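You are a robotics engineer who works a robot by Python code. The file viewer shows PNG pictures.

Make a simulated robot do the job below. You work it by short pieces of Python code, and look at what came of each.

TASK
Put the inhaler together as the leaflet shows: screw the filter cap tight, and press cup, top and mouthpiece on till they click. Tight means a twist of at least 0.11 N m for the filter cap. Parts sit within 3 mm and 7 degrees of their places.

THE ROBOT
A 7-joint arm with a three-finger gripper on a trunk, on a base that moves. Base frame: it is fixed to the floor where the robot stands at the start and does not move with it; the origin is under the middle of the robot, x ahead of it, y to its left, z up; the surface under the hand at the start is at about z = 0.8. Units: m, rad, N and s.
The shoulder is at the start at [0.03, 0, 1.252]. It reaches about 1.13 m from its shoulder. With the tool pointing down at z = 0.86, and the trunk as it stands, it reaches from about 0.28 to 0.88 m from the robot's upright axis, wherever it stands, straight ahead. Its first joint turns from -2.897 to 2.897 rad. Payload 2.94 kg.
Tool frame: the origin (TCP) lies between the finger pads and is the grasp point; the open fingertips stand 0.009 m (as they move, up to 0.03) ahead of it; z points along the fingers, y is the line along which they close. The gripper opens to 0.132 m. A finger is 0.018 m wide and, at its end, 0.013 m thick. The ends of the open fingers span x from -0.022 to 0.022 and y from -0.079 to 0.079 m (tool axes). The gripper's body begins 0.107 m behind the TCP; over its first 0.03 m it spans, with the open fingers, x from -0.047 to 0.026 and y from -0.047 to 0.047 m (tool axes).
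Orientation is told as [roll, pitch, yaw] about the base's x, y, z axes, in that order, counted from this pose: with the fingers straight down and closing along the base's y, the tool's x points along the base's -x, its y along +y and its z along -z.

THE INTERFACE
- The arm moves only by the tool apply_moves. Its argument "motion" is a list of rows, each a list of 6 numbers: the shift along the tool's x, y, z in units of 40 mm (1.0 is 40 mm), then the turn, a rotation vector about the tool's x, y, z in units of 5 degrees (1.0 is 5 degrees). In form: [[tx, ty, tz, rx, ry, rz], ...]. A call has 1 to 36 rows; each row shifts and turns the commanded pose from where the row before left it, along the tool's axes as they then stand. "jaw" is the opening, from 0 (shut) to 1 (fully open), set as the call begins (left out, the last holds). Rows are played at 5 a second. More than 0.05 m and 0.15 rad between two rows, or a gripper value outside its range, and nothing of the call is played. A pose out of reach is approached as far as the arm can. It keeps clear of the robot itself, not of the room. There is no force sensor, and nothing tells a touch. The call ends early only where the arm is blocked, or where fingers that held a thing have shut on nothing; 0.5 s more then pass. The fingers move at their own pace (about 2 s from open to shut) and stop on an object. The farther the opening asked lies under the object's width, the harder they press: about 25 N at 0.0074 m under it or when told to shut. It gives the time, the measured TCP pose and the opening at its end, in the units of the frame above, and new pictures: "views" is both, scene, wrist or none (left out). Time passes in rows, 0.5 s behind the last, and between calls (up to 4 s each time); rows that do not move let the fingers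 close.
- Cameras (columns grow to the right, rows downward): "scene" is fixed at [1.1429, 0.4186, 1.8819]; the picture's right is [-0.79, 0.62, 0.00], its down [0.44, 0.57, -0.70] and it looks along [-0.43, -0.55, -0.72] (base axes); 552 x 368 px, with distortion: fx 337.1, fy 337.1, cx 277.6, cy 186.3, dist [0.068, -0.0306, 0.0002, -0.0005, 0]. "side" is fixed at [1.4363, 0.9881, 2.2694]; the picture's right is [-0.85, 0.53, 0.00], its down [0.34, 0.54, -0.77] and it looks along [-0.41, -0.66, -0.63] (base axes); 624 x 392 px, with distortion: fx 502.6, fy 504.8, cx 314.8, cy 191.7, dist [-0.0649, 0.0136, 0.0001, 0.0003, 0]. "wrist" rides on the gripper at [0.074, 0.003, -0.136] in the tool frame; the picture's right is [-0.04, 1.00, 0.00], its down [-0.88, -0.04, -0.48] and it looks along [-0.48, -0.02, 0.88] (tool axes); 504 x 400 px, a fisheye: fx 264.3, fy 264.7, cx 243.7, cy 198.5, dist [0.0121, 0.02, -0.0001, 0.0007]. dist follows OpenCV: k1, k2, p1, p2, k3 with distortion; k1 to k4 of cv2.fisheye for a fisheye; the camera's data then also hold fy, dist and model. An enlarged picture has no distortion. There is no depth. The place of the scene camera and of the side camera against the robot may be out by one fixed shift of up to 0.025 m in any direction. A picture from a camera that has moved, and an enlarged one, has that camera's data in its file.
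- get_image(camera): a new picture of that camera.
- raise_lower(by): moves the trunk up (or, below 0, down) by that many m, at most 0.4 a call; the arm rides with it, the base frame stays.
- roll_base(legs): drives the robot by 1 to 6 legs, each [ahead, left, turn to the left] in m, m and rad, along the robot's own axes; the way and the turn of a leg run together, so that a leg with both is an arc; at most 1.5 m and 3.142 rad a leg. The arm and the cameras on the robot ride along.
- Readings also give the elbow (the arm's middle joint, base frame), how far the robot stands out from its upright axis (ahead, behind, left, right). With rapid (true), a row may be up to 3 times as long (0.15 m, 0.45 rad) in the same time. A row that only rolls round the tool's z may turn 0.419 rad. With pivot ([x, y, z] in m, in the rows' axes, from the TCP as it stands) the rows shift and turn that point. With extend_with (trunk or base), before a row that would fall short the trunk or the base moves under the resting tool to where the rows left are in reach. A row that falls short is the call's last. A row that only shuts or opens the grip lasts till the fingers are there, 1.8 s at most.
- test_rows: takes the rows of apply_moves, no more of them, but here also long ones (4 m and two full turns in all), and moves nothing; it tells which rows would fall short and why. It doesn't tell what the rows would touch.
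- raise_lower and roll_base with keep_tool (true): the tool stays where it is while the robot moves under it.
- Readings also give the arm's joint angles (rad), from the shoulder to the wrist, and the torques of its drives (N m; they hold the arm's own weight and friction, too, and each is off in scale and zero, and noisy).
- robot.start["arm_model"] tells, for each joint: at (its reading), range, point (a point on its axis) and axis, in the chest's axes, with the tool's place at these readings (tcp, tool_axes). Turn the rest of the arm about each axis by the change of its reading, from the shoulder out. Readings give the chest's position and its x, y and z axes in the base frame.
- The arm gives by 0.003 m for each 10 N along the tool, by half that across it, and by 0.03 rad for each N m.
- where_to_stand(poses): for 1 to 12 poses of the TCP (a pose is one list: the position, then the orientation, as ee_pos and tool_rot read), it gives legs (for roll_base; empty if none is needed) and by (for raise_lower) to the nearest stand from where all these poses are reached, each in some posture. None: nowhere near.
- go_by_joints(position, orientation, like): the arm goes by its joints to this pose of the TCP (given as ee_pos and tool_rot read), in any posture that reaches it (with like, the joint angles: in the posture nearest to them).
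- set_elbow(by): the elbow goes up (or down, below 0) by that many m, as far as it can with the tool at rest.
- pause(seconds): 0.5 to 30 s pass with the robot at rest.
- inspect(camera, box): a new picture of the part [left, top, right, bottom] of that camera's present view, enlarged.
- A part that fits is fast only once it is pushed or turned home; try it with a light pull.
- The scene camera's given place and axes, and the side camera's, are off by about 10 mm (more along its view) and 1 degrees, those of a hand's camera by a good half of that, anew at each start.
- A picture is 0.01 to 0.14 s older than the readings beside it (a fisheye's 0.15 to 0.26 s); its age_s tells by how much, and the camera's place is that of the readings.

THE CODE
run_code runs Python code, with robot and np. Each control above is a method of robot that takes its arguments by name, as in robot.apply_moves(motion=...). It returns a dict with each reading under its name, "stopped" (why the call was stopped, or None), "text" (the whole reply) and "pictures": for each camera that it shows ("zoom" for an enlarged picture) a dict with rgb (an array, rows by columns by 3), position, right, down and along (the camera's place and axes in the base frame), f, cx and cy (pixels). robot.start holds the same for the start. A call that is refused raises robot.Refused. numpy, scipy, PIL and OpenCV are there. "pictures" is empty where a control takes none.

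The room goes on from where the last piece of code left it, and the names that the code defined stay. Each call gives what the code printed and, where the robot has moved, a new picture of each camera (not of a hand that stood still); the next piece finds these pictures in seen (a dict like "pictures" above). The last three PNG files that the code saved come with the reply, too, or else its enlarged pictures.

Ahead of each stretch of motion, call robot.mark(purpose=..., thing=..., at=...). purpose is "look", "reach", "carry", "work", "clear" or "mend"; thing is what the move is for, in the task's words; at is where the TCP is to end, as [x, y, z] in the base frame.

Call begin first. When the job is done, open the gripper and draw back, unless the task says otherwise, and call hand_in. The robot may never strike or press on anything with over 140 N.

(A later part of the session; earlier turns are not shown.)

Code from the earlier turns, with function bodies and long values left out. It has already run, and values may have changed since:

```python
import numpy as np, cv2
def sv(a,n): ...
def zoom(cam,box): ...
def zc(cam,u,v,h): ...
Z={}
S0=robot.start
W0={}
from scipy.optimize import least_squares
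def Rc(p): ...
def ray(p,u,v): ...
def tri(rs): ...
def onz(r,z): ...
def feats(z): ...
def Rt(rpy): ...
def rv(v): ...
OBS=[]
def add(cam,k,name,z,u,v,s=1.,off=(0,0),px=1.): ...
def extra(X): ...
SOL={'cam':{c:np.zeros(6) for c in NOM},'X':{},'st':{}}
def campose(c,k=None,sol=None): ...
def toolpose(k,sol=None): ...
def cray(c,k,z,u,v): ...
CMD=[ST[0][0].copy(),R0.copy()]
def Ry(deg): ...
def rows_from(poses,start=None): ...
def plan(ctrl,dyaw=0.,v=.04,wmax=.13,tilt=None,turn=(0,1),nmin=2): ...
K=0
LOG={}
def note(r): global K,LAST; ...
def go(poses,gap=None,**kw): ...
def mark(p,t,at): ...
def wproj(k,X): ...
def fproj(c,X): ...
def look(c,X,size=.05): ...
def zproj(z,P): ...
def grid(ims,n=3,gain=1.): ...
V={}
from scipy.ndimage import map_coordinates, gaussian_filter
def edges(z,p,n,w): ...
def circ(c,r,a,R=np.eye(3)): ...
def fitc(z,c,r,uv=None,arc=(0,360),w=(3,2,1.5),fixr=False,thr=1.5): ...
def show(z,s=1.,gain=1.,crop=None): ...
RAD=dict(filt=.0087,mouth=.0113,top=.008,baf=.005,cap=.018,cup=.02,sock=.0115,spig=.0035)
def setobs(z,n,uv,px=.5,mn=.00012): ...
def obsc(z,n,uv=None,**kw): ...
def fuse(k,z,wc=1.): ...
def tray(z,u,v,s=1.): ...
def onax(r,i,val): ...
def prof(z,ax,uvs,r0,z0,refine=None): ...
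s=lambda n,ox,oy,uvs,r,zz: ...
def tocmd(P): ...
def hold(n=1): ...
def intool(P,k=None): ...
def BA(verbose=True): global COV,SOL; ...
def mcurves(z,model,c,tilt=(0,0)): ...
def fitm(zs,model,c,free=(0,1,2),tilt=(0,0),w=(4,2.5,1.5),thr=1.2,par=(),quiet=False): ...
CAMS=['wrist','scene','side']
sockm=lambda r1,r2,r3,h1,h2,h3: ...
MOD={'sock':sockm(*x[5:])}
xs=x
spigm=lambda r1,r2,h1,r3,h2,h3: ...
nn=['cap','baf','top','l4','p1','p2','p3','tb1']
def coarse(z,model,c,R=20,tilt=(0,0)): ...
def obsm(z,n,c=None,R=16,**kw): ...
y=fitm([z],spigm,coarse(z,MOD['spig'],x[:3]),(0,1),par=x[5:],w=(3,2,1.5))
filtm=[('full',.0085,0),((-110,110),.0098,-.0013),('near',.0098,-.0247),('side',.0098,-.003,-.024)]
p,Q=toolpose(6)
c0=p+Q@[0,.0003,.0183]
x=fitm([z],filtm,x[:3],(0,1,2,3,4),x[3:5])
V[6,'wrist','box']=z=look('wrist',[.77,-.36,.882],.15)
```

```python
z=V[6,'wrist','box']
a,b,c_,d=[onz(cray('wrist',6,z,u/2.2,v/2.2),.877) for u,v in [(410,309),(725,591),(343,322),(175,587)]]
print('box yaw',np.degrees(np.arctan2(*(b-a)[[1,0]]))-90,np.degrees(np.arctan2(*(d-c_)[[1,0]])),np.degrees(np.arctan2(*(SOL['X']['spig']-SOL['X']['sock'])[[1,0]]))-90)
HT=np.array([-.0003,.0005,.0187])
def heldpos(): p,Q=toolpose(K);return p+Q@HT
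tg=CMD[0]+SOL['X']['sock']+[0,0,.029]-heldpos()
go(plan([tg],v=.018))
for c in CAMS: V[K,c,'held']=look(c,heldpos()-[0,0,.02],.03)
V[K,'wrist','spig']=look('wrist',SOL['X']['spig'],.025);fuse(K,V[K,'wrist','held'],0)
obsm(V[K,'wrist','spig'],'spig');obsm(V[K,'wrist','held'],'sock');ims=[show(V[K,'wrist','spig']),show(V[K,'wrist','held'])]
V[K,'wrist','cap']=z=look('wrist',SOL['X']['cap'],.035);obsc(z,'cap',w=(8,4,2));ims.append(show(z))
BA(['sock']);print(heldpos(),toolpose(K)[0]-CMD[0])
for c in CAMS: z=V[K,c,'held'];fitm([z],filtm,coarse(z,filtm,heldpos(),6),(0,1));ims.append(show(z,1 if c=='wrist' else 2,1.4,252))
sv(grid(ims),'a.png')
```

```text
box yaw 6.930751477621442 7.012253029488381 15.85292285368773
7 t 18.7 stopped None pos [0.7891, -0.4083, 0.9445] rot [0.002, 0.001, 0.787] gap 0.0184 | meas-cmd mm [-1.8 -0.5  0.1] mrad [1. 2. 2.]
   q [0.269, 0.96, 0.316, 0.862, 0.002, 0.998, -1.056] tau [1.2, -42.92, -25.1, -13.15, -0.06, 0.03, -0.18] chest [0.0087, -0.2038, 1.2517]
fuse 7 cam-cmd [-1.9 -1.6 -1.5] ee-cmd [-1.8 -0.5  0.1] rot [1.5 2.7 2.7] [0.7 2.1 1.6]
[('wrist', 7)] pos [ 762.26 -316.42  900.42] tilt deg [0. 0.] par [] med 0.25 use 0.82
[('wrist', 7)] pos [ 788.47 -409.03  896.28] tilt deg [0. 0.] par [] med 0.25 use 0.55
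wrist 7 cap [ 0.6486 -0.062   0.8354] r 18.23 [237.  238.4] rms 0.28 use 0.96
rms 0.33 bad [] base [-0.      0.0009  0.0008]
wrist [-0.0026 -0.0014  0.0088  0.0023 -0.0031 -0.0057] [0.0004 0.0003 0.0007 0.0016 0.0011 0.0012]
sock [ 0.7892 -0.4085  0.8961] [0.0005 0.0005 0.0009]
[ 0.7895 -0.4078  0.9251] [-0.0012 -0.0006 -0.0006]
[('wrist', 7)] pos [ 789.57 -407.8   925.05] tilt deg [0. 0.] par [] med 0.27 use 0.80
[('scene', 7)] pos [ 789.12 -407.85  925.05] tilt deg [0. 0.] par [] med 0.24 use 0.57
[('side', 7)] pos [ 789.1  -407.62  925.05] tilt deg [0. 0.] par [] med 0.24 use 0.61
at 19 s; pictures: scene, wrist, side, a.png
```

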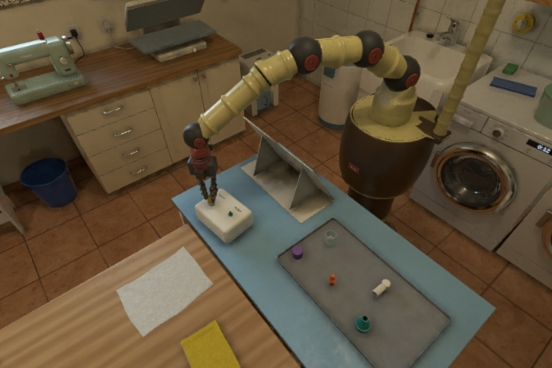

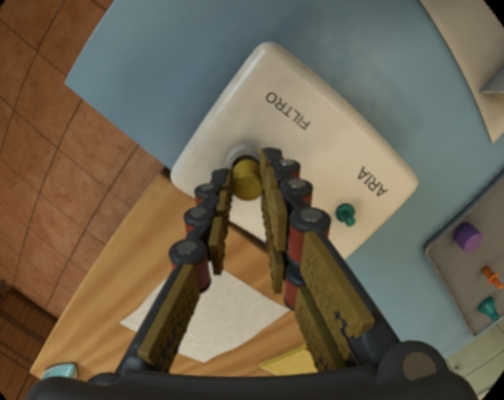

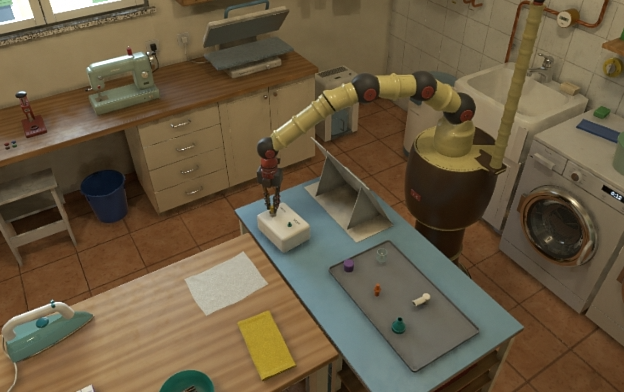

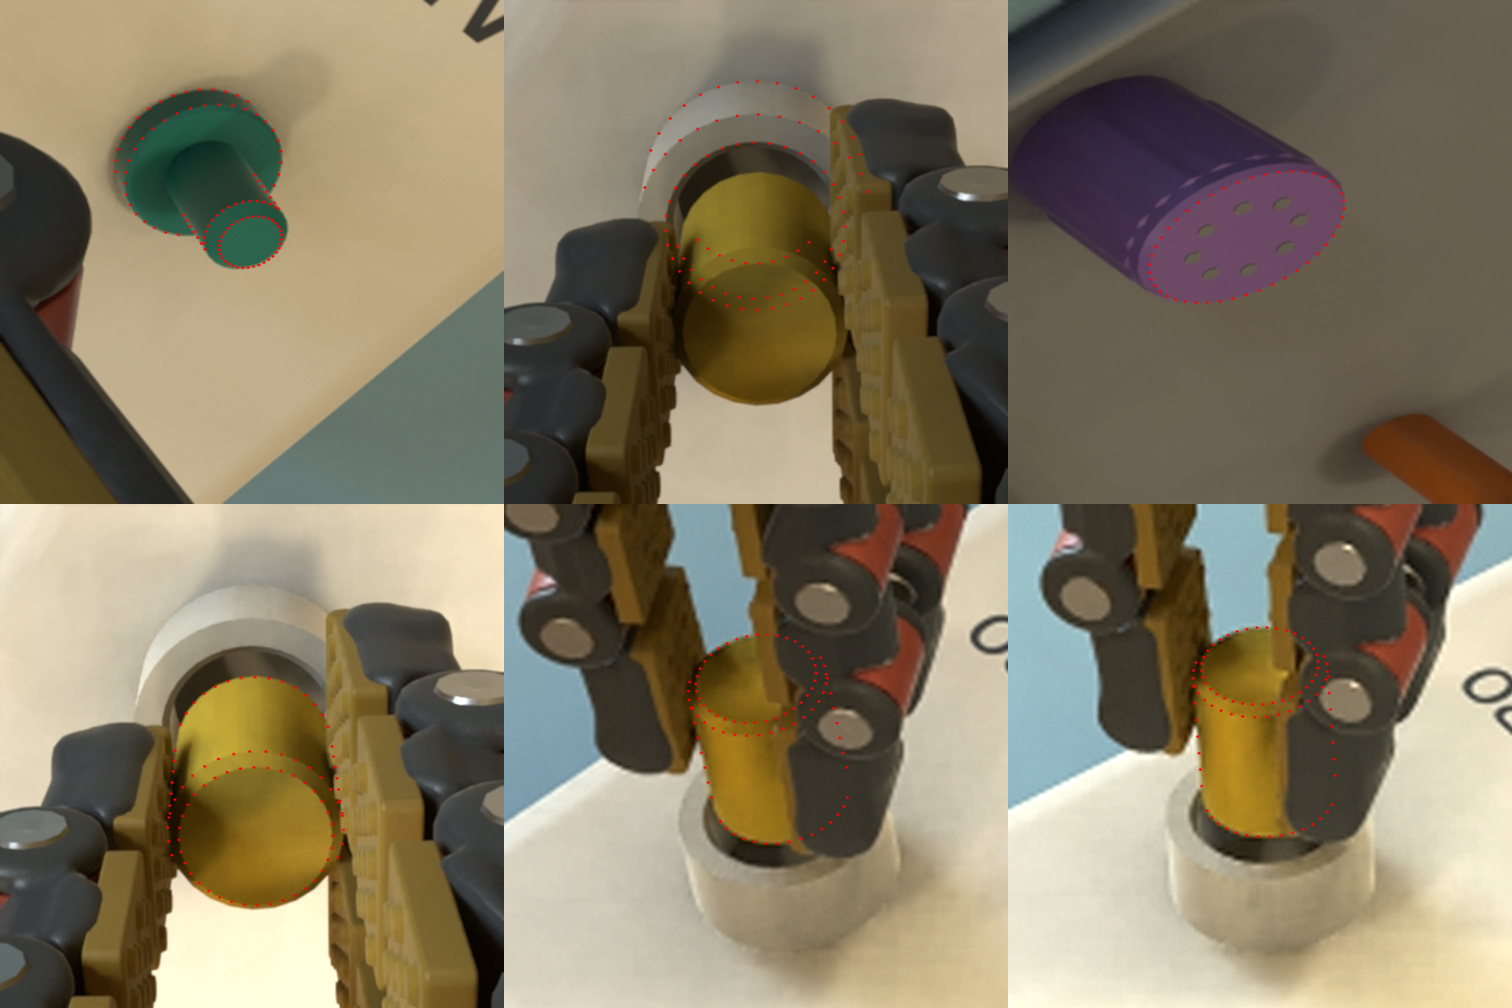

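```python
c=CMD[0].copy();d=np.array([-.0001,-.0006,0])
mark('carry','filter',c+d+[0,0,-.0153])
go([(c+d+[0,0,-h],CMD[1]) for h in(.002,.006,.010,.0135,.0153)])
ims=[]
for c in CAMS: V[K,c,'held']=look(c,heldpos()-[0,0,.01],.03)
fuse(K,V[K,'wrist','held'],0)
for c in CAMS: z=V[K,c,'held'];fitm([z],filtm,coarse(z,filtm,np.r_[SOL['X']['sock'][:2],.9097],14),(0,1));ims.append(show(z,1 if c=='wrist' else 2,1.4,252))
sv(grid(ims),'a.png')
```

```text
8 t 20.3 stopped None pos [0.7901, -0.4105, 0.9297] rot [0.004, 0.001, 0.787] gap 0.0184 | meas-cmd mm [-0.7 -2.1  0.6] mrad [2. 4. 2.]
   q [0.269, 0.981, 0.319, 0.853, 0.002, 0.983, -1.056] tau [0.4, -42.57, -25.1, -13.12, -0.24, 0.0, -0.17] chest [0.0085, -0.2039, 1.2517]
fuse 8 cam-cmd [-0.3 -0.4 -0.7] ee-cmd [-0.7 -2.1  0.6] rot [0.9 4.5 2. ] [2.1 3.5 1.6]
[('wrist', 8)] pos [ 790.38 -408.81  909.7 ] tilt deg [0. 0.] par [] med 0.24 use 0.68
[('scene', 8)] pos [ 794.02 -407.82  909.7 ] tilt deg [0. 0.] par [] med 0.42 use 0.43
[('side', 8)] pos [ 790.26 -411.97  909.7 ] tilt deg [0. 0.] par [] med 0.48 use 0.45
at 20 s; pictures: scene, wrist, side, a.png
```

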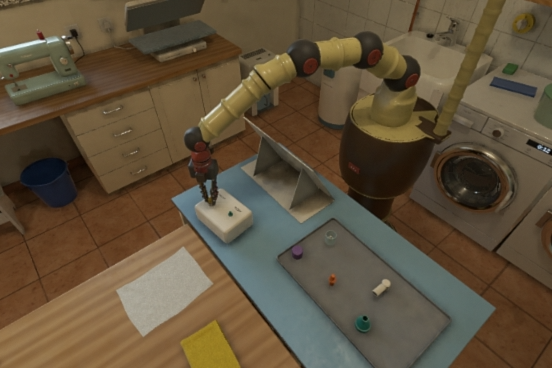

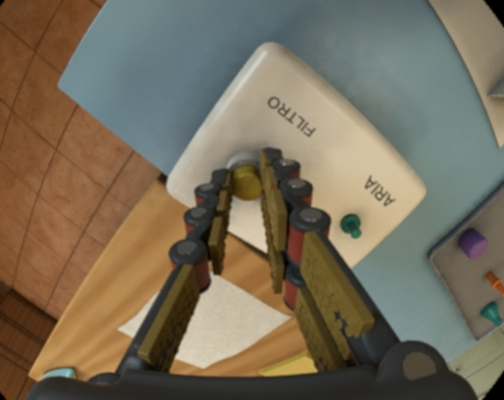

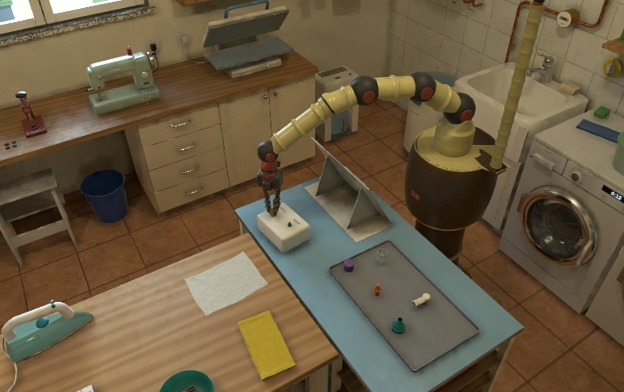

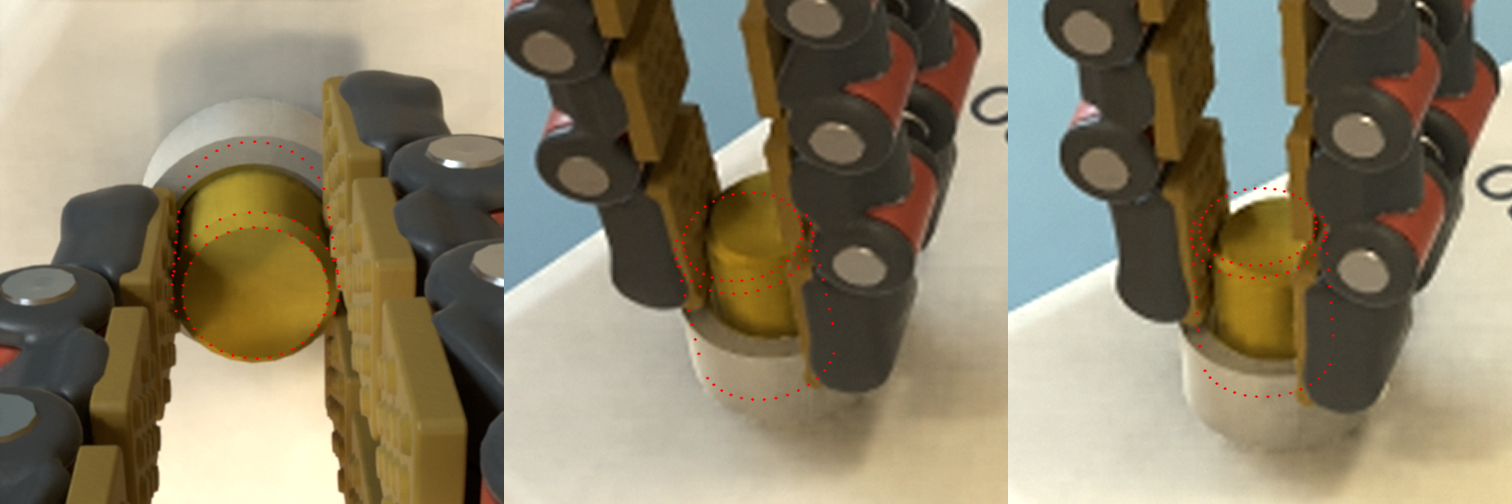

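```python
mark('clear','filter',CMD[0]+[0,0,.05])
go(hold(),gap=.030)
OFF=np.array([-.0014,-.0005,0.])
tg=SOL['X']['cap']+[0,0,.06]-OFF
mark('reach','filter cap',SOL['X']['cap']+[0,0,.01])
pl=plan([CMD[0]+[0,0,.085],[.68,-.13,1.0],tg+[0,0,.04],tg],55,turn=(.1,.95));t=robot.test_rows(motion=rows_from(pl))['text'];print(len(pl),t);assert 'every row' in t
go(pl,gap=.056)
V[K,'wrist','cap']=z=look('wrist',SOL['X']['cap'],.06);fuse(K,z,0);obsc(z,'cap',w=(8,4,2));ims=[show(z,1,1.3)]
for n in ['cup','baf']:
    V[K,'wrist',n]=z=look('wrist',SOL['X'][n]-[0,0,.025],.04);ims.append(show(z,1,1.3))
for c in CAMS[1:]:
    V[K,c,'sock']=z=look(c,SOL['X']['sock'],.03);fitm([z],filtm[:2],np.r_[SOL['X']['sock'][:2],.9093],(2,));ims.append(show(z,2,1.2,252))
sv(grid(ims),'a.png')
```

```text
9 t 21.0 stopped None pos [0.7901, -0.409, 0.9282] rot [0.004, 0.003, 0.787] gap 0.0296 | meas-cmd mm [-0.7 -0.6 -0.9] mrad [1. 5. 2.]
   q [0.269, 0.984, 0.318, 0.85, 0.002, 0.986, -1.058] tau [1.01, -43.04, -25.15, -12.97, -0.22, 0.06, -0.21] chest [0.0086, -0.2038, 1.2517]
15 every row is in reach
10 t 25.2 stopped None pos [0.6481, -0.0611, 0.8944] rot [-0.001, 0.001, 1.744] gap 0.0556 | meas-cmd mm [-2.4 -0.6 -0.9] mrad [-1. -1. -1.]
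   q [-0.222, 0.609, 0.588, 1.318, -0.002, 0.62, -1.52] tau [1.74, -35.4, -21.47, -9.52, -0.29, 0.09, -0.24] chest [0.0063, -0.1985, 1.2504]
fuse 10 cam-cmd [-2.4 -1.8  0.3] ee-cmd [-2.4 -0.6 -0.9] rot [-3.2 -0.2 -0. ] [-0.8 -1.2 -1.3]
wrist 10 cap [ 0.649  -0.0613  0.8353] r 18.56 [252.3 265.8] rms 0.62 use 0.91
[('scene', 10)] pos [ 789.18 -408.49  908.14] tilt deg [0. 0.] par [] med 0.03 use 0.84
[('side', 10)] pos [ 789.18 -408.49  908.15] tilt deg [0. 0.] par [] med 0.24 use 0.84
at 25 s; pictures: scene, wrist, side, a.png
```

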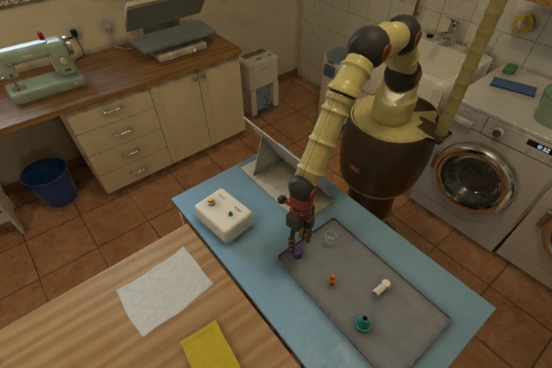

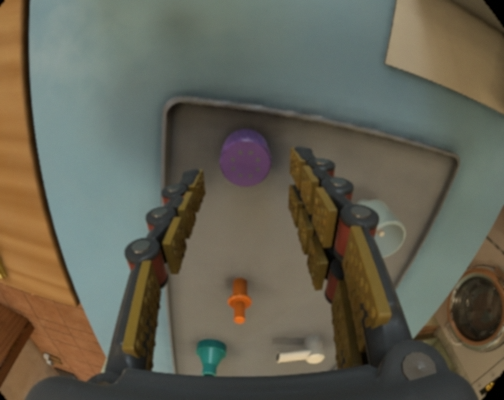

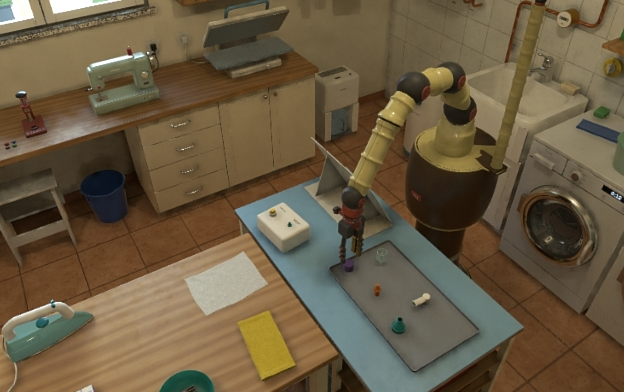

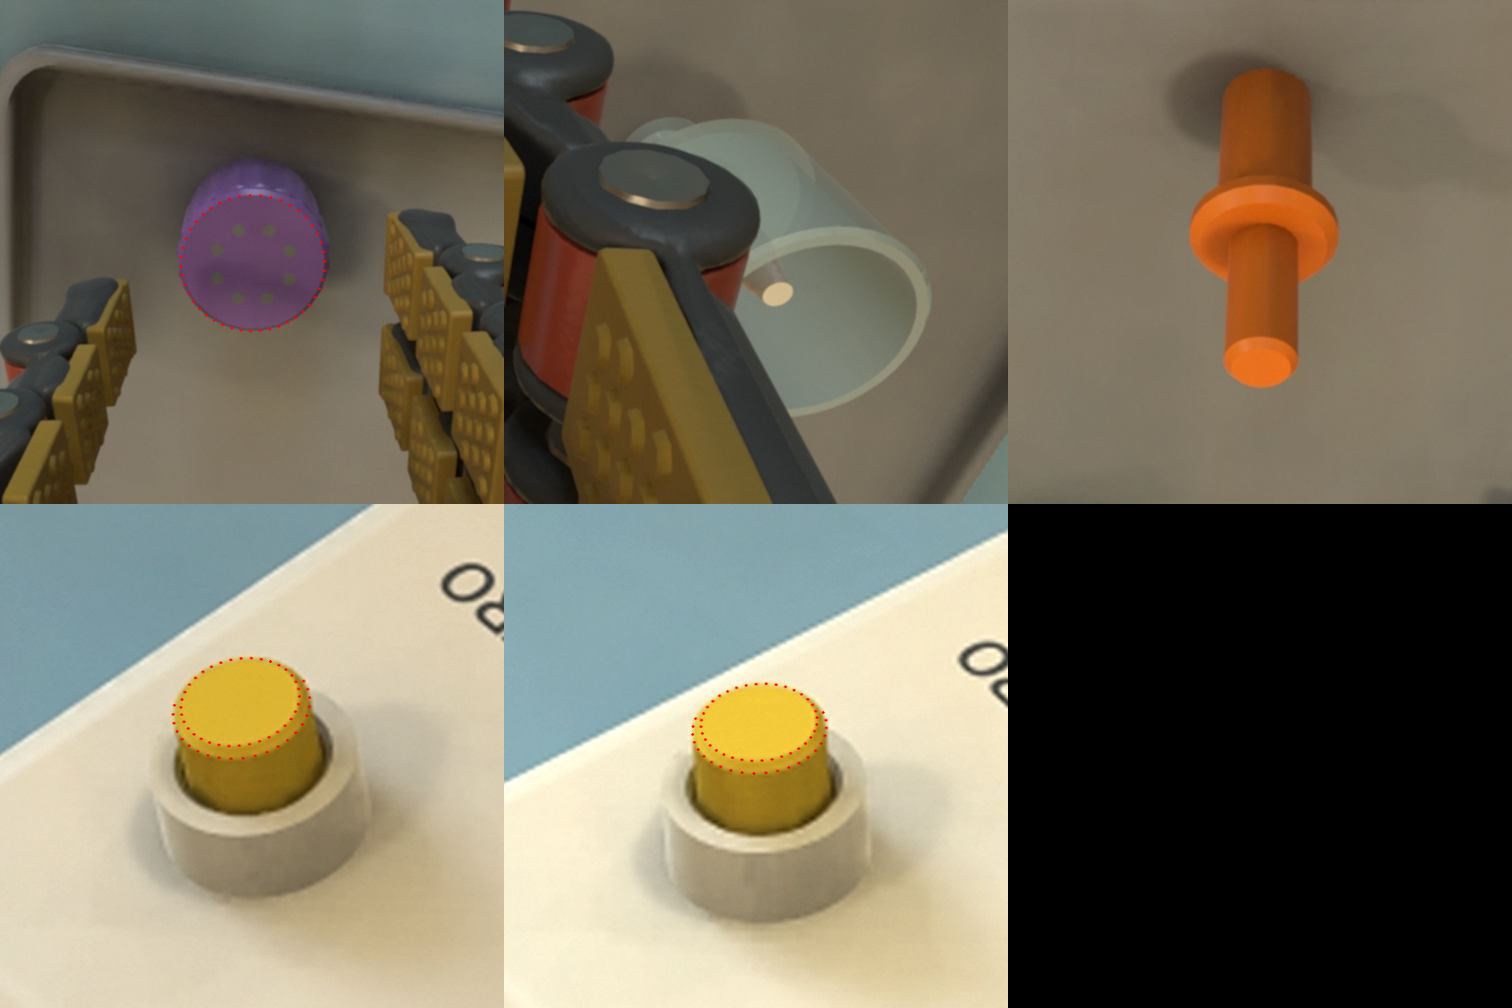

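```python
MOD['cap']=[('full',.0182,0)];MOD['baf']=[('full',.0048,0),((-100,100),.006,-.0012),('side',.006,-.003,-.02),((-120,120),.013,-.0255),('side',.0085,-.04,-.055),('near',.0085,-.056)]
V[K,'wrist','cap']=z=look('wrist',SOL['X']['cap'],.03);obsm(z,'cap');obsc(V[K,'wrist','baf'],'baf',(253,367))
BA(['cap','sock']);print(intool(SOL['X']['cap']),toolpose(K)[0]-CMD[0])
ims=[show(z,1,1.5),show(V[K,'wrist','baf'])]
tg=tocmd(SOL['X']['cap']+[0,0,.0105]-CMD[1]@[0,.0003,0]);assert np.linalg.norm(tg[:2]-CMD[0][:2])<.003
mark('reach','filter cap',tg)
go(plan([[tg[0],tg[1],.875],tg],v=.02))
V[K,'wrist','cap']=z=look('wrist',SOL['X']['cap'],.04);fuse(K,z,0);x=fitm([z],MOD['cap'],coarse(z,MOD['cap'],SOL['X']['cap']),(0,1));print(intool(x[:3]));ims.append(show(z,1,1.5))
if np.abs(intool(x[:3])[:2]).max()<.0015:
    go(hold(),gap=.033)
    V[K,'wrist','cap']=z=look('wrist',SOL['X']['cap'],.04);fuse(K,z,0);x=fitm([z],MOD['cap'],coarse(z,MOD['cap'],SOL['X']['cap']),(0,1));print(intool(x[:3]));ims.append(show(z,1,1.5))
    for c in CAMS[1:]: ims.append(show(look(c,SOL['X']['cap'],.04),1.4,1.5,252))
sv(grid(ims),'a.png')
```

```text
[('wrist', 10)] pos [648.92 -61.66 835.32] tilt deg [0. 0.] par [] med 0.26 use 1.00
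wrist 10 baf [0.6332 0.0973 0.8585] r 4.80 [252.5 367.8] rms 0.26 use 0.91
rms 0.32 bad [] base [-0.0001  0.0007  0.0007]
wrist [-0.0026 -0.0014  0.0088  0.0023 -0.0031 -0.0059] [0.0004 0.0003 0.0007 0.0015 0.0011 0.0011]
cap [ 0.6491 -0.0613  0.8353] [0.0004 0.0005 0.0008]
sock [ 0.7891 -0.4086  0.8961] [0.0005 0.0004 0.0009]
[-0.0001 -0.0009  0.0598] [-0.0023 -0.0009 -0.0002]
11 t 26.4 stopped None pos [0.6504, -0.0619, 0.8461] rot [-0.001, 0.001, 1.744] gap 0.0556 | meas-cmd mm [-1.3 -1.5  0.1] mrad [-1. -1. -1.]
   q [-0.222, 0.698, 0.602, 1.267, -0.003, 0.569, -1.52] tau [1.31, -35.41, -21.25, -9.78, -0.2, 0.03, -0.15] chest [0.0064, -0.1984, 1.2504]
fuse 11 cam-cmd [ 0.1 -1.7 -0. ] ee-cmd [-1.3 -1.5  0.1] rot [-1.4  1.2 -0.7] [-0.8 -1.2 -1.3]
[('wrist', 11)] pos [650.76 -62.49 835.35] tilt deg [0. 0.] par [] med 0.42 use 0.79
[0.0004 0.0004 0.0107]
12 t 27.9 stopped None pos [0.6502, -0.0618, 0.8464] rot [0.001, 0.003, 1.744] gap 0.0382 | meas-cmd mm [-1.5 -1.4  0.4] mrad [-3.  0. -1.]
   q [-0.222, 0.698, 0.602, 1.267, -0.005, 0.571, -1.517] tau [0.87, -36.15, -20.96, -9.65, -0.26, -0.01, -0.11] chest [0.0065, -0.1984, 1.2504]
fuse 12 cam-cmd [-1.8 -1.2 -0.6] ee-cmd [-1.5 -1.4  0.4] rot [-4.8  1.7  0.4] [-3.1  0.5 -1.3]
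[('wrist', 12)] pos [649.6  -61.54 835.35] tilt deg [0. 0.] par [] med 0.28 use 0.75
[-0.0002  0.0004  0.0106]
at 28 s; pictures: scene, wrist, side, a.png
```

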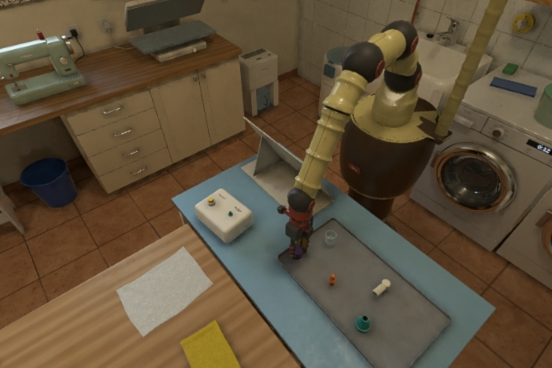

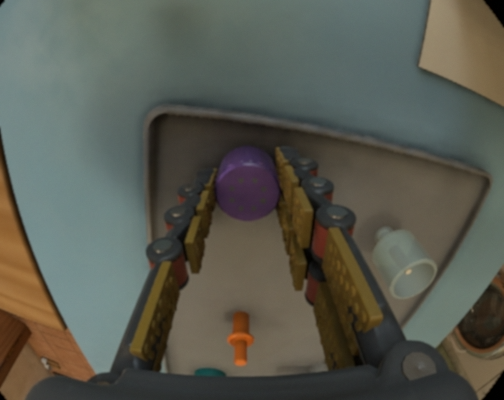

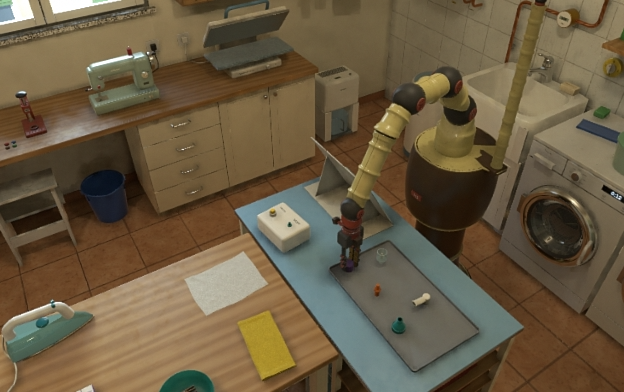

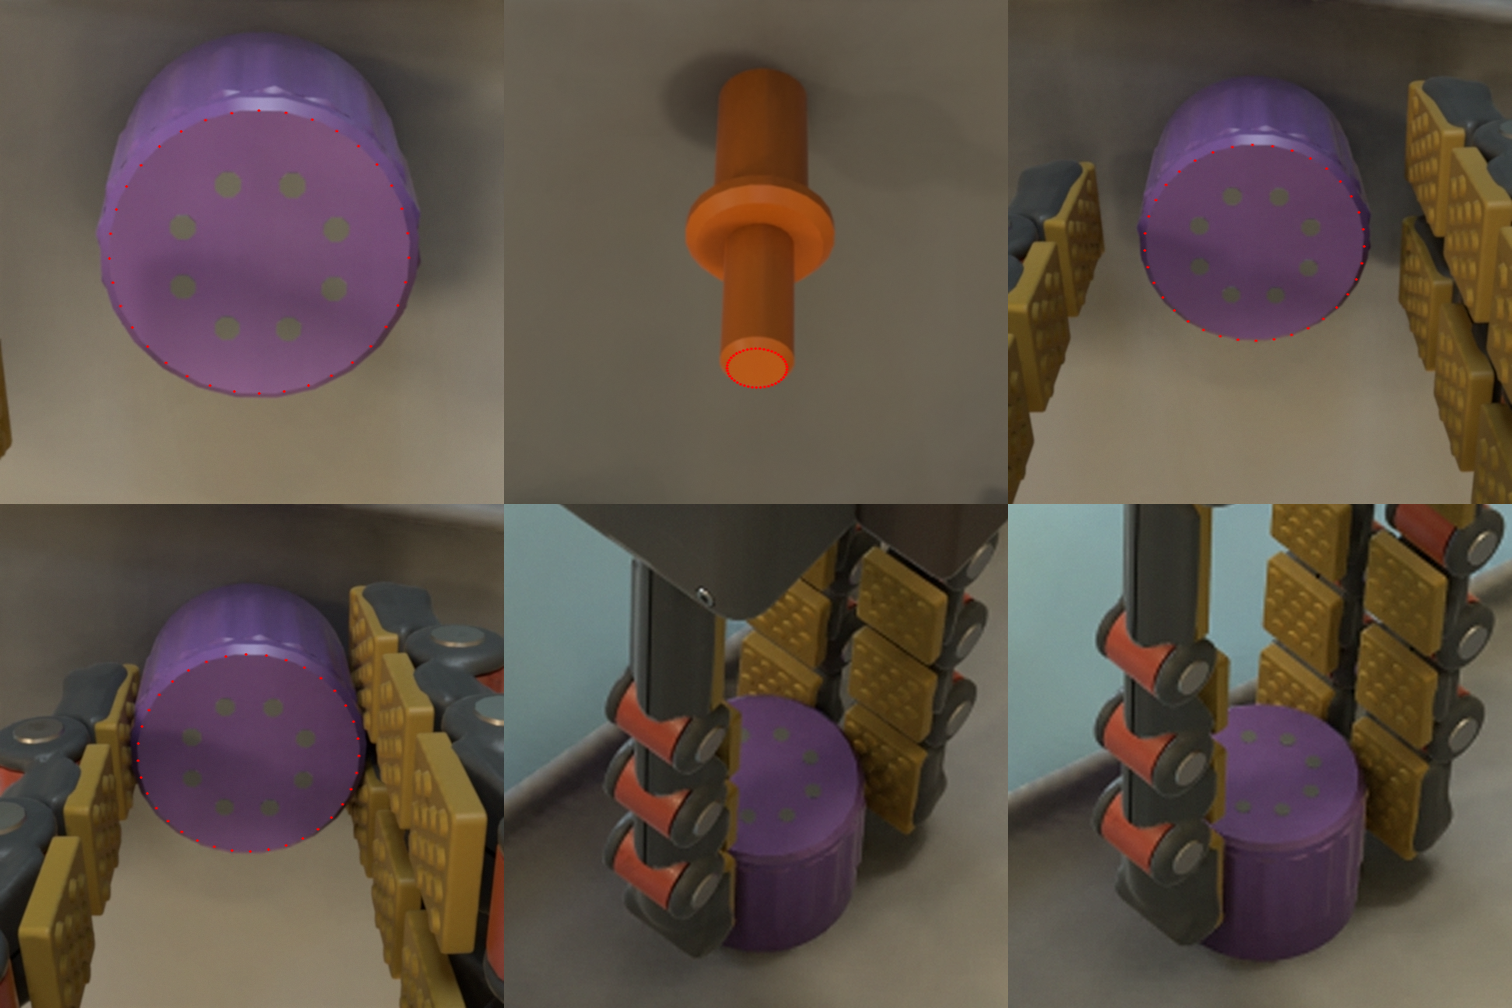

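```python
HT=np.array([-.0002,.0004,.0106]);OFF=np.array([-.001,-.0009,-.0004])
Rf=Ry(150);tg=np.r_[SOL['X']['sock'][:2],.915+.0325]-Rf@HT-OFF
mark('carry','filter cap',tg-[0,0,.028])
pl=plan([CMD[0]+[0,0,.15],[.76,-.3,1.01],tg+[0,0,.045],tg],50,turn=(.1,.9));t=robot.test_rows(motion=rows_from(pl))['text'];print(len(pl),t);assert 'every row' in t
go(pl)
for c in CAMS: V[K,c,'held']=look(c,heldpos()-[0,0,.03],.04)
V[K,'wrist','spig']=look('wrist',SOL['X']['spig'],.025);fuse(K,V[K,'wrist','held'],0)
capm=[('full',.0182,0),('near',.0195,-.0325)]
ims=[]
for c in CAMS:
    z=V[K,c,'held'];z['ov']=mcurves(z,capm,heldpos())+mcurves(z,MOD['sock'][1::2],SOL['X']['sock']);ims.append(show(z,1.3 if c=='wrist' else 2,1.4,325))
sv(grid(ims),'a.png');print(heldpos())
```

```text
16 every row is in reach
13 t 32.2 stopped None pos [0.7896, -0.4088, 0.958] rot [0.006, -0.003, 2.618] gap 0.0382 | meas-cmd mm [-0.9 -1.3 -0.5] mrad [-4.  6.  0.]
   q [0.267, 0.942, 0.314, 0.866, -0.003, 1.016, -2.882] tau [0.6, -43.3, -25.73, -13.23, -0.25, -0.02, -0.12] chest [0.0088, -0.2036, 1.2514]
fuse 13 cam-cmd [-1.  -0.9 -0.8] ee-cmd [-0.9 -1.3 -0.5] rot [-3.8  4.   0.6] [-3.7  5.6  0. ]
[ 0.7892 -0.4089  0.9472]
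at 32 s; pictures: scene, wrist, side, a.png
```

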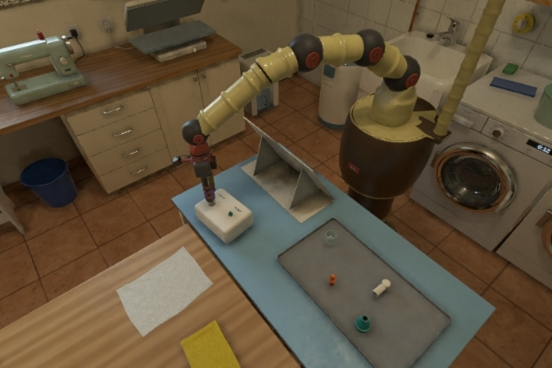

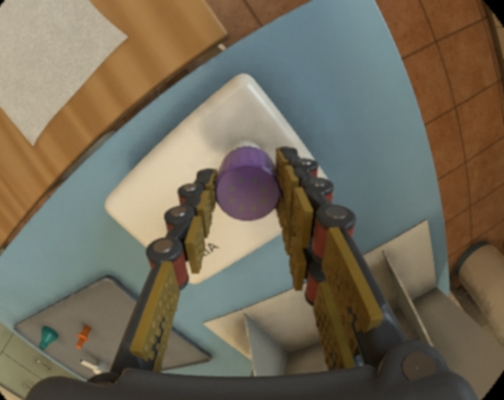

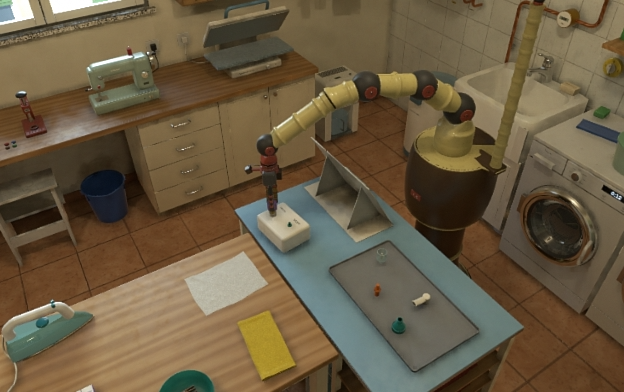

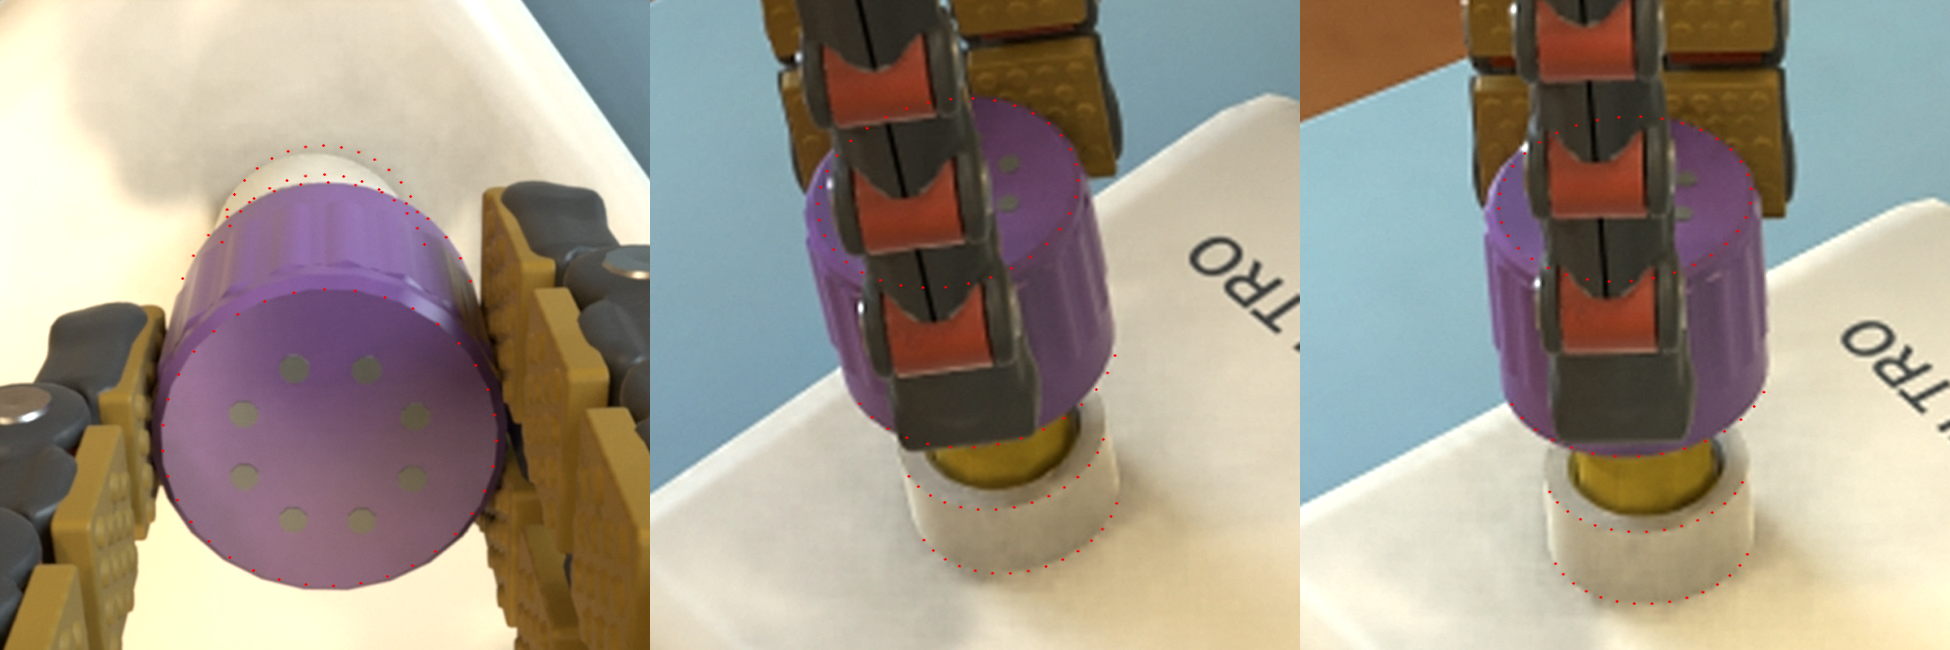

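```python
cm=lambda r,h:[('full',.0182,0),((-85,85),r,h)]
y=fitm([V[10,'wrist','cap'],Z['scene','cap'],Z['side','cap']],cm,SOL['X']['cap'],(),par=[.019,-.0325],w=(6,3,2));capm=cm(*y[5:])
ims=[]
for n in ['baf','top']: V[K,'wrist',n]=z=look('wrist',SOL['X'][n],.03);MOD['tmp']=[('full',RAD[n],0)];c=coarse(z,MOD['tmp'],SOL['X'][n],25);obsc(z,n,zproj(z,c)[0]);ims.append(show(z))
z=V[K,'wrist','held'];m=[((-55,55),.015,-.0142)];x=fitm([z],m,coarse(z,m,SOL['X']['sock'],8),(0,1));setobs(z,'sock',zproj(z,x[:3])[0],1);ims.append(show(z))
BA(['sock']);print(heldpos(),toolpose(K)[0]-CMD[0])
for c in CAMS: z=V[K,c,'held'];fitm([z],capm,coarse(z,capm,heldpos(),4),(0,1))
x=fitm([V[K,c,'held'] for c in CAMS],capm,heldpos(),(0,1,2,3,4))
for c in CAMS: ims.append(show(V[K,c,'held'],1 if c=='wrist' else 1.5,1.4,252))
sv(grid(ims),'a.png')
```

```text
[('wrist', 10), ('scene', 0), ('side', 0)] pos [649.05 -61.27 835.35] tilt deg [0. 0.] par [ 19.5  -33.14] med 0.25 use 0.95
wrist 13 baf [0.6338 0.0977 0.8585] r 4.80 [266.9 245.8] rms 0.24 use 0.93
wrist 13 top [0.6595 0.2544 0.8546] r 7.81 [283.  230.5] rms 0.12 use 1.00
[('wrist', 13)] pos [ 788.81 -406.94  896.14] tilt deg [0. 0.] par [] med 0.02 use 0.95
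rms 0.32 bad [] base [-0.0002  0.0007  0.0006]
wrist [-0.0025 -0.0012  0.0088  0.0017 -0.0036 -0.0064] [0.0004 0.0003 0.0007 0.0012 0.0009 0.001 ]
sock [ 0.789  -0.4083  0.8965] [0.0004 0.0004 0.0008]
[ 0.7893 -0.41    0.9472] [-0.0008 -0.0022 -0.0007]
[('wrist', 13)] pos [ 788.96 -410.12  947.17] tilt deg [0. 0.] par [] med 0.28 use 0.58
[('scene', 13)] pos [ 789.06 -409.84  947.17] tilt deg [0. 0.] par [] med 0.33 use 0.69
[('side', 13)] pos [ 789.02 -409.69  947.17] tilt deg [0. 0.] par [] med 0.20 use 0.71
[('wrist', 13), ('scene', 13), ('side', 13)] pos [ 789.11 -409.96  946.92] tilt deg [-0.33  0.56] par [] med 0.23 use 0.69
at 32 s; pictures: a.png
```

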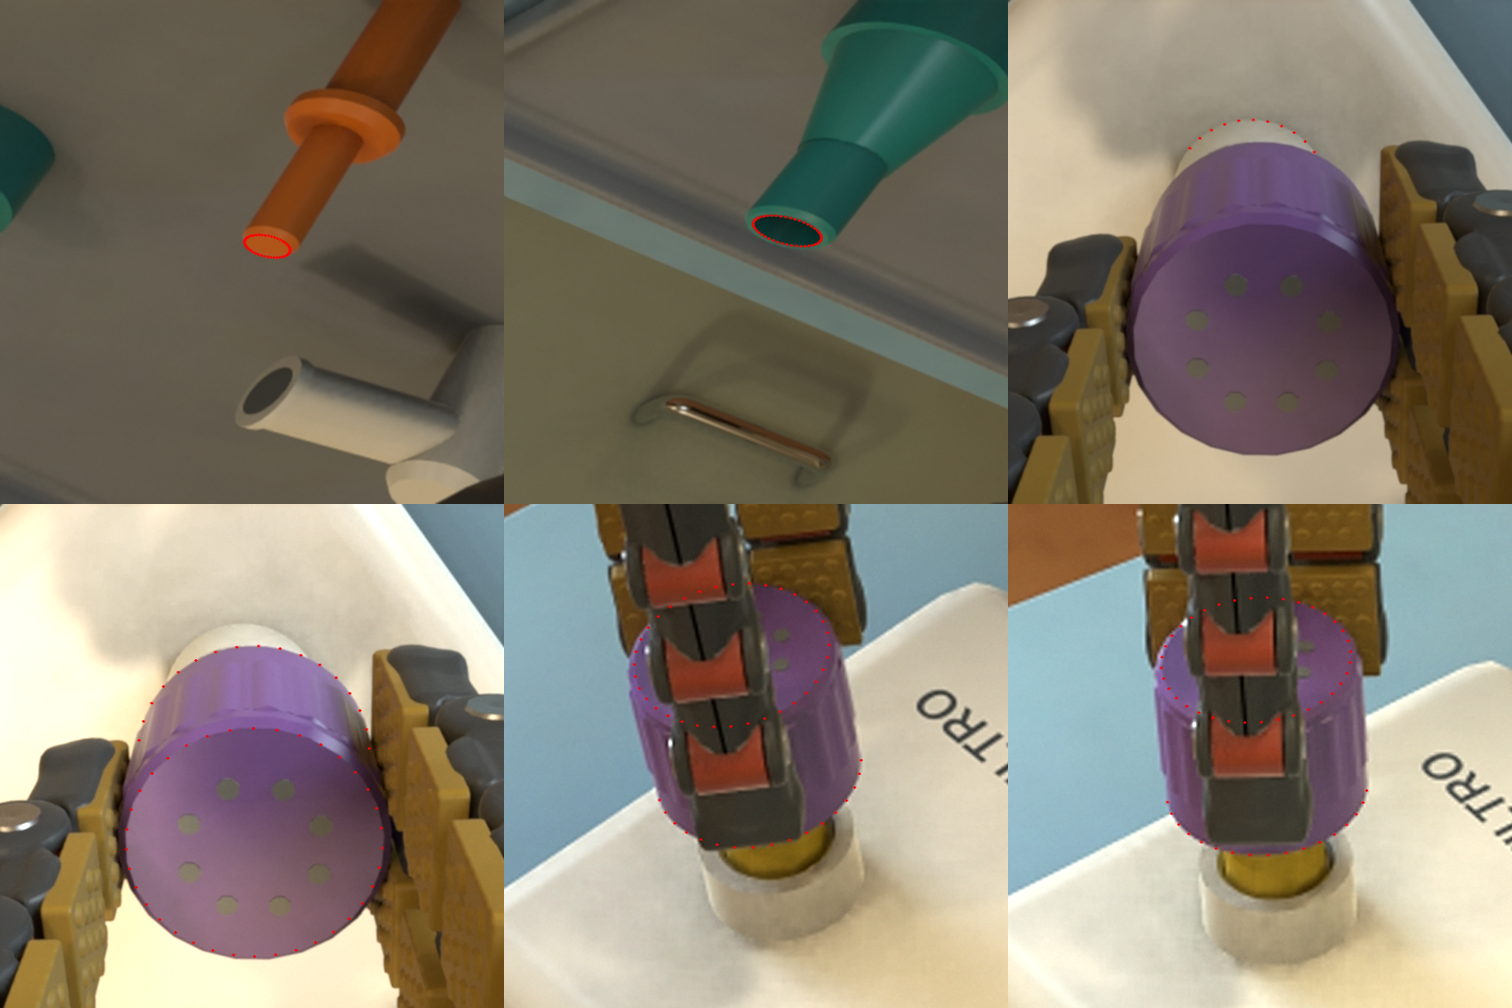

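```python
AM=S0['arm_model']
def fk(r):
    q=np.array(r['joint angles'])-AM['at'];R=np.eye(3);t=np.zeros(3);A=[];P=[]
    for i in range(7):
        a=np.array(AM['axis'][i]);a/=np.linalg.norm(a);p=np.array(AM['point'][i]);A.append(R@a);P.append(R@p+t)
        Ri=rv(a*q[i]);t=t+R@(p-Ri@p);R=R@Ri
    tcp=R@AM['tcp']+t;A=np.array(A);return tcp,np.c_[np.cross(A,tcp-np.array(P)),A]
def force(k0,k=None):
    r=LOG[k or K]['r'];k0=np.atleast_1d(k0);d=np.array(r['joint torques'])-np.mean([LOG[i]['r']['joint torques'] for i in k0],0);J=fk(r)[1];w=1/np.array([.5,.5,.45,.4,.1,.1,.07])
    F=-np.linalg.lstsq(J[:,[0,1,2,5]]*w[:,None],d*w,rcond=None)[0];print('   force on tool',F[:3].round(1),'twist',F[3].round(2));return F
c=CMD[0].copy();d=np.array([-.0001,.0016,0]);R1=rv([.004,-.006,0])@CMD[1]
mark('carry','filter cap',c+d+[0,0,-.027])
go([(c+d+[0,0,-h],R1) for h in(.003,.009,.015,.019,.0215)]);force(13)
def capcheck(size=.04):
    for c in CAMS: V[K,c,'held']=look(c,heldpos()-[0,0,.02],size)
    fuse(K,V[K,'wrist','held'],0);ims=[]
    for c in CAMS:
        z=V[K,c,'held']
        if c=='wrist': x=fitm([z],capm,coarse(z,capm,heldpos(),8),(0,1,2,3,4));print('in tool',intool(x[:3]))
        else: fitm([z],capm,np.r_[SOL['X']['sock'][:2],heldpos()[2]],(0,2))
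        ims.append(show(z,1.2 if c=='wrist' else 1.7,1.4,300))
    sv(grid(ims),'a.png')
capcheck()
```

```text
14 t 33.4 stopped None pos [0.7901, -0.4067, 0.9396] rot [-0.003, 0.001, 2.618] gap 0.0382 | meas-cmd mm [-0.3 -0.8  2.6] mrad [-2.  4.  0.]
   q [0.265, 0.963, 0.323, 0.86, 0.003, 0.99, -2.885] tau [0.41, -39.79, -23.11, -12.24, -0.07, -0.06, -0.17] chest [0.0083, -0.2035, 1.2515]
   force on tool [-0.5 -0.6  4.3] twist -0.03
fuse 14 cam-cmd [ 0.  -2.4  1.8] ee-cmd [-0.3 -0.8  2.6] rot [-1.7  4.4  1.6] [-1.9  3.6  0. ]
[('wrist', 14)] pos [ 790.27 -408.01  929.9 ] tilt deg [0.35 0.35] par [] med 0.23 use 0.86
in tool [0.0003 0.0005 0.0093]
[('scene', 14)] pos [ 788.7  -408.26  927.4 ] tilt deg [0. 0.] par [] med 0.30 use 0.64
[('side', 14)] pos [ 788.59 -408.26  927.39] tilt deg [0. 0.] par [] med 0.19 use 0.73
at 33 s; pictures: scene, wrist, side, a.png
```

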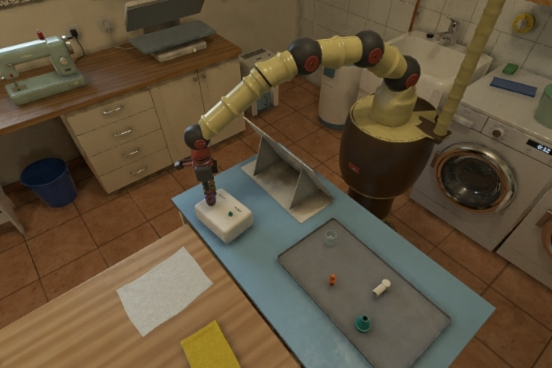

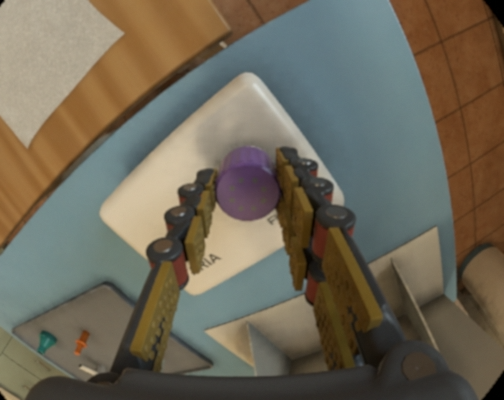

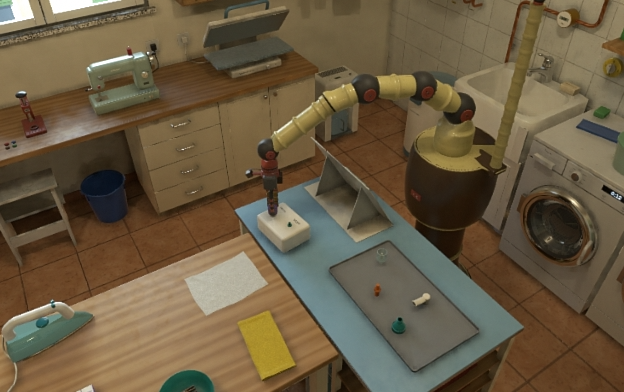

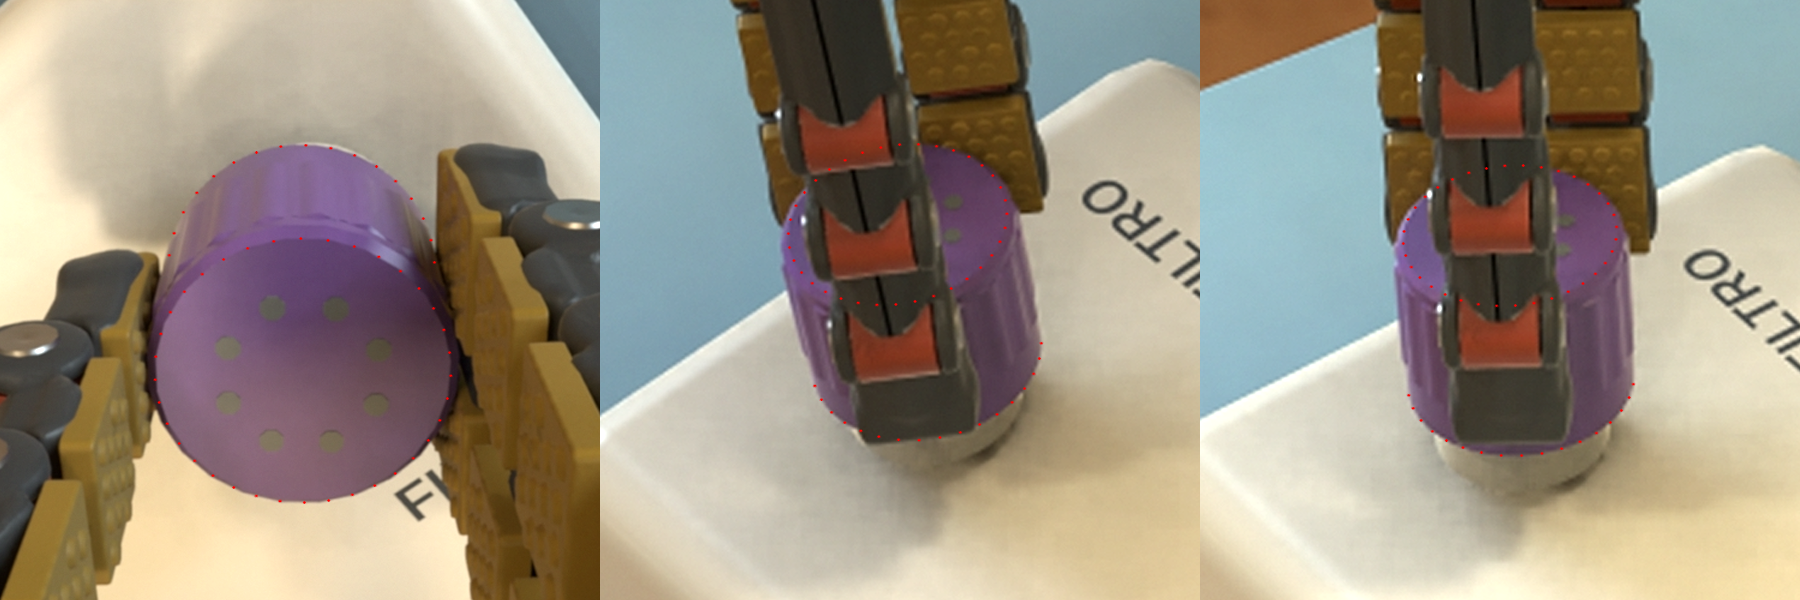

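```python
ims=[]
def far(names):
    for n in names:
        V[K,'wrist',n]=z=look('wrist',SOL['X'][n],.03)
        if z is None: continue
        c=coarse(z,[('full',RAD[n],0)],SOL['X'][n],25);obsc(z,n,zproj(z,c)[0]);ims.append(show(z))
far(['baf','top'])
V[K,'wrist','s']=z=look('wrist',SOL['X']['sock']+CMD[1]@[.015,0,.014],.018);m=[((-55,55),.015,-.0142)];z['ov']=mcurves(z,m,SOL['X']['sock']);ims.append(show(z,1,1.5))
def ortho(z,c,half=.05,res=.0002):
    n=int(2*half/res);g=(np.arange(n)-n/2)*res;xx,yy=np.meshgrid(g,g);P=np.c_[c[0]-yy.ravel(),c[1]-xx.ravel(),c[2]+0*xx.ravel()];uv=zproj(z,P).reshape(n,n,2).astype(np.float32)
    return cv2.remap(z['rgb'],uv[...,0],uv[...,1],cv2.INTER_CUBIC)
cF=np.array([.745,-.405,.8823]);V[K,'wrist','F']=zF=look('wrist',cF,.04)
for z in [V[6,'wrist','box'],zF,V[6,'side','sock']]: ims.append(ortho(z,cF,.025,.0001))
sv(grid(ims),'a.png')
```

```text
wrist 14 baf [0.6346 0.0934 0.8586] r 4.78 [275.4 233.4] rms 0.27 use 1.00
wrist 14 top [0.66   0.2497 0.8547] r 7.78 [288.2 227.1] rms 0.09 use 1.00
at 33 s; pictures: a.png
```

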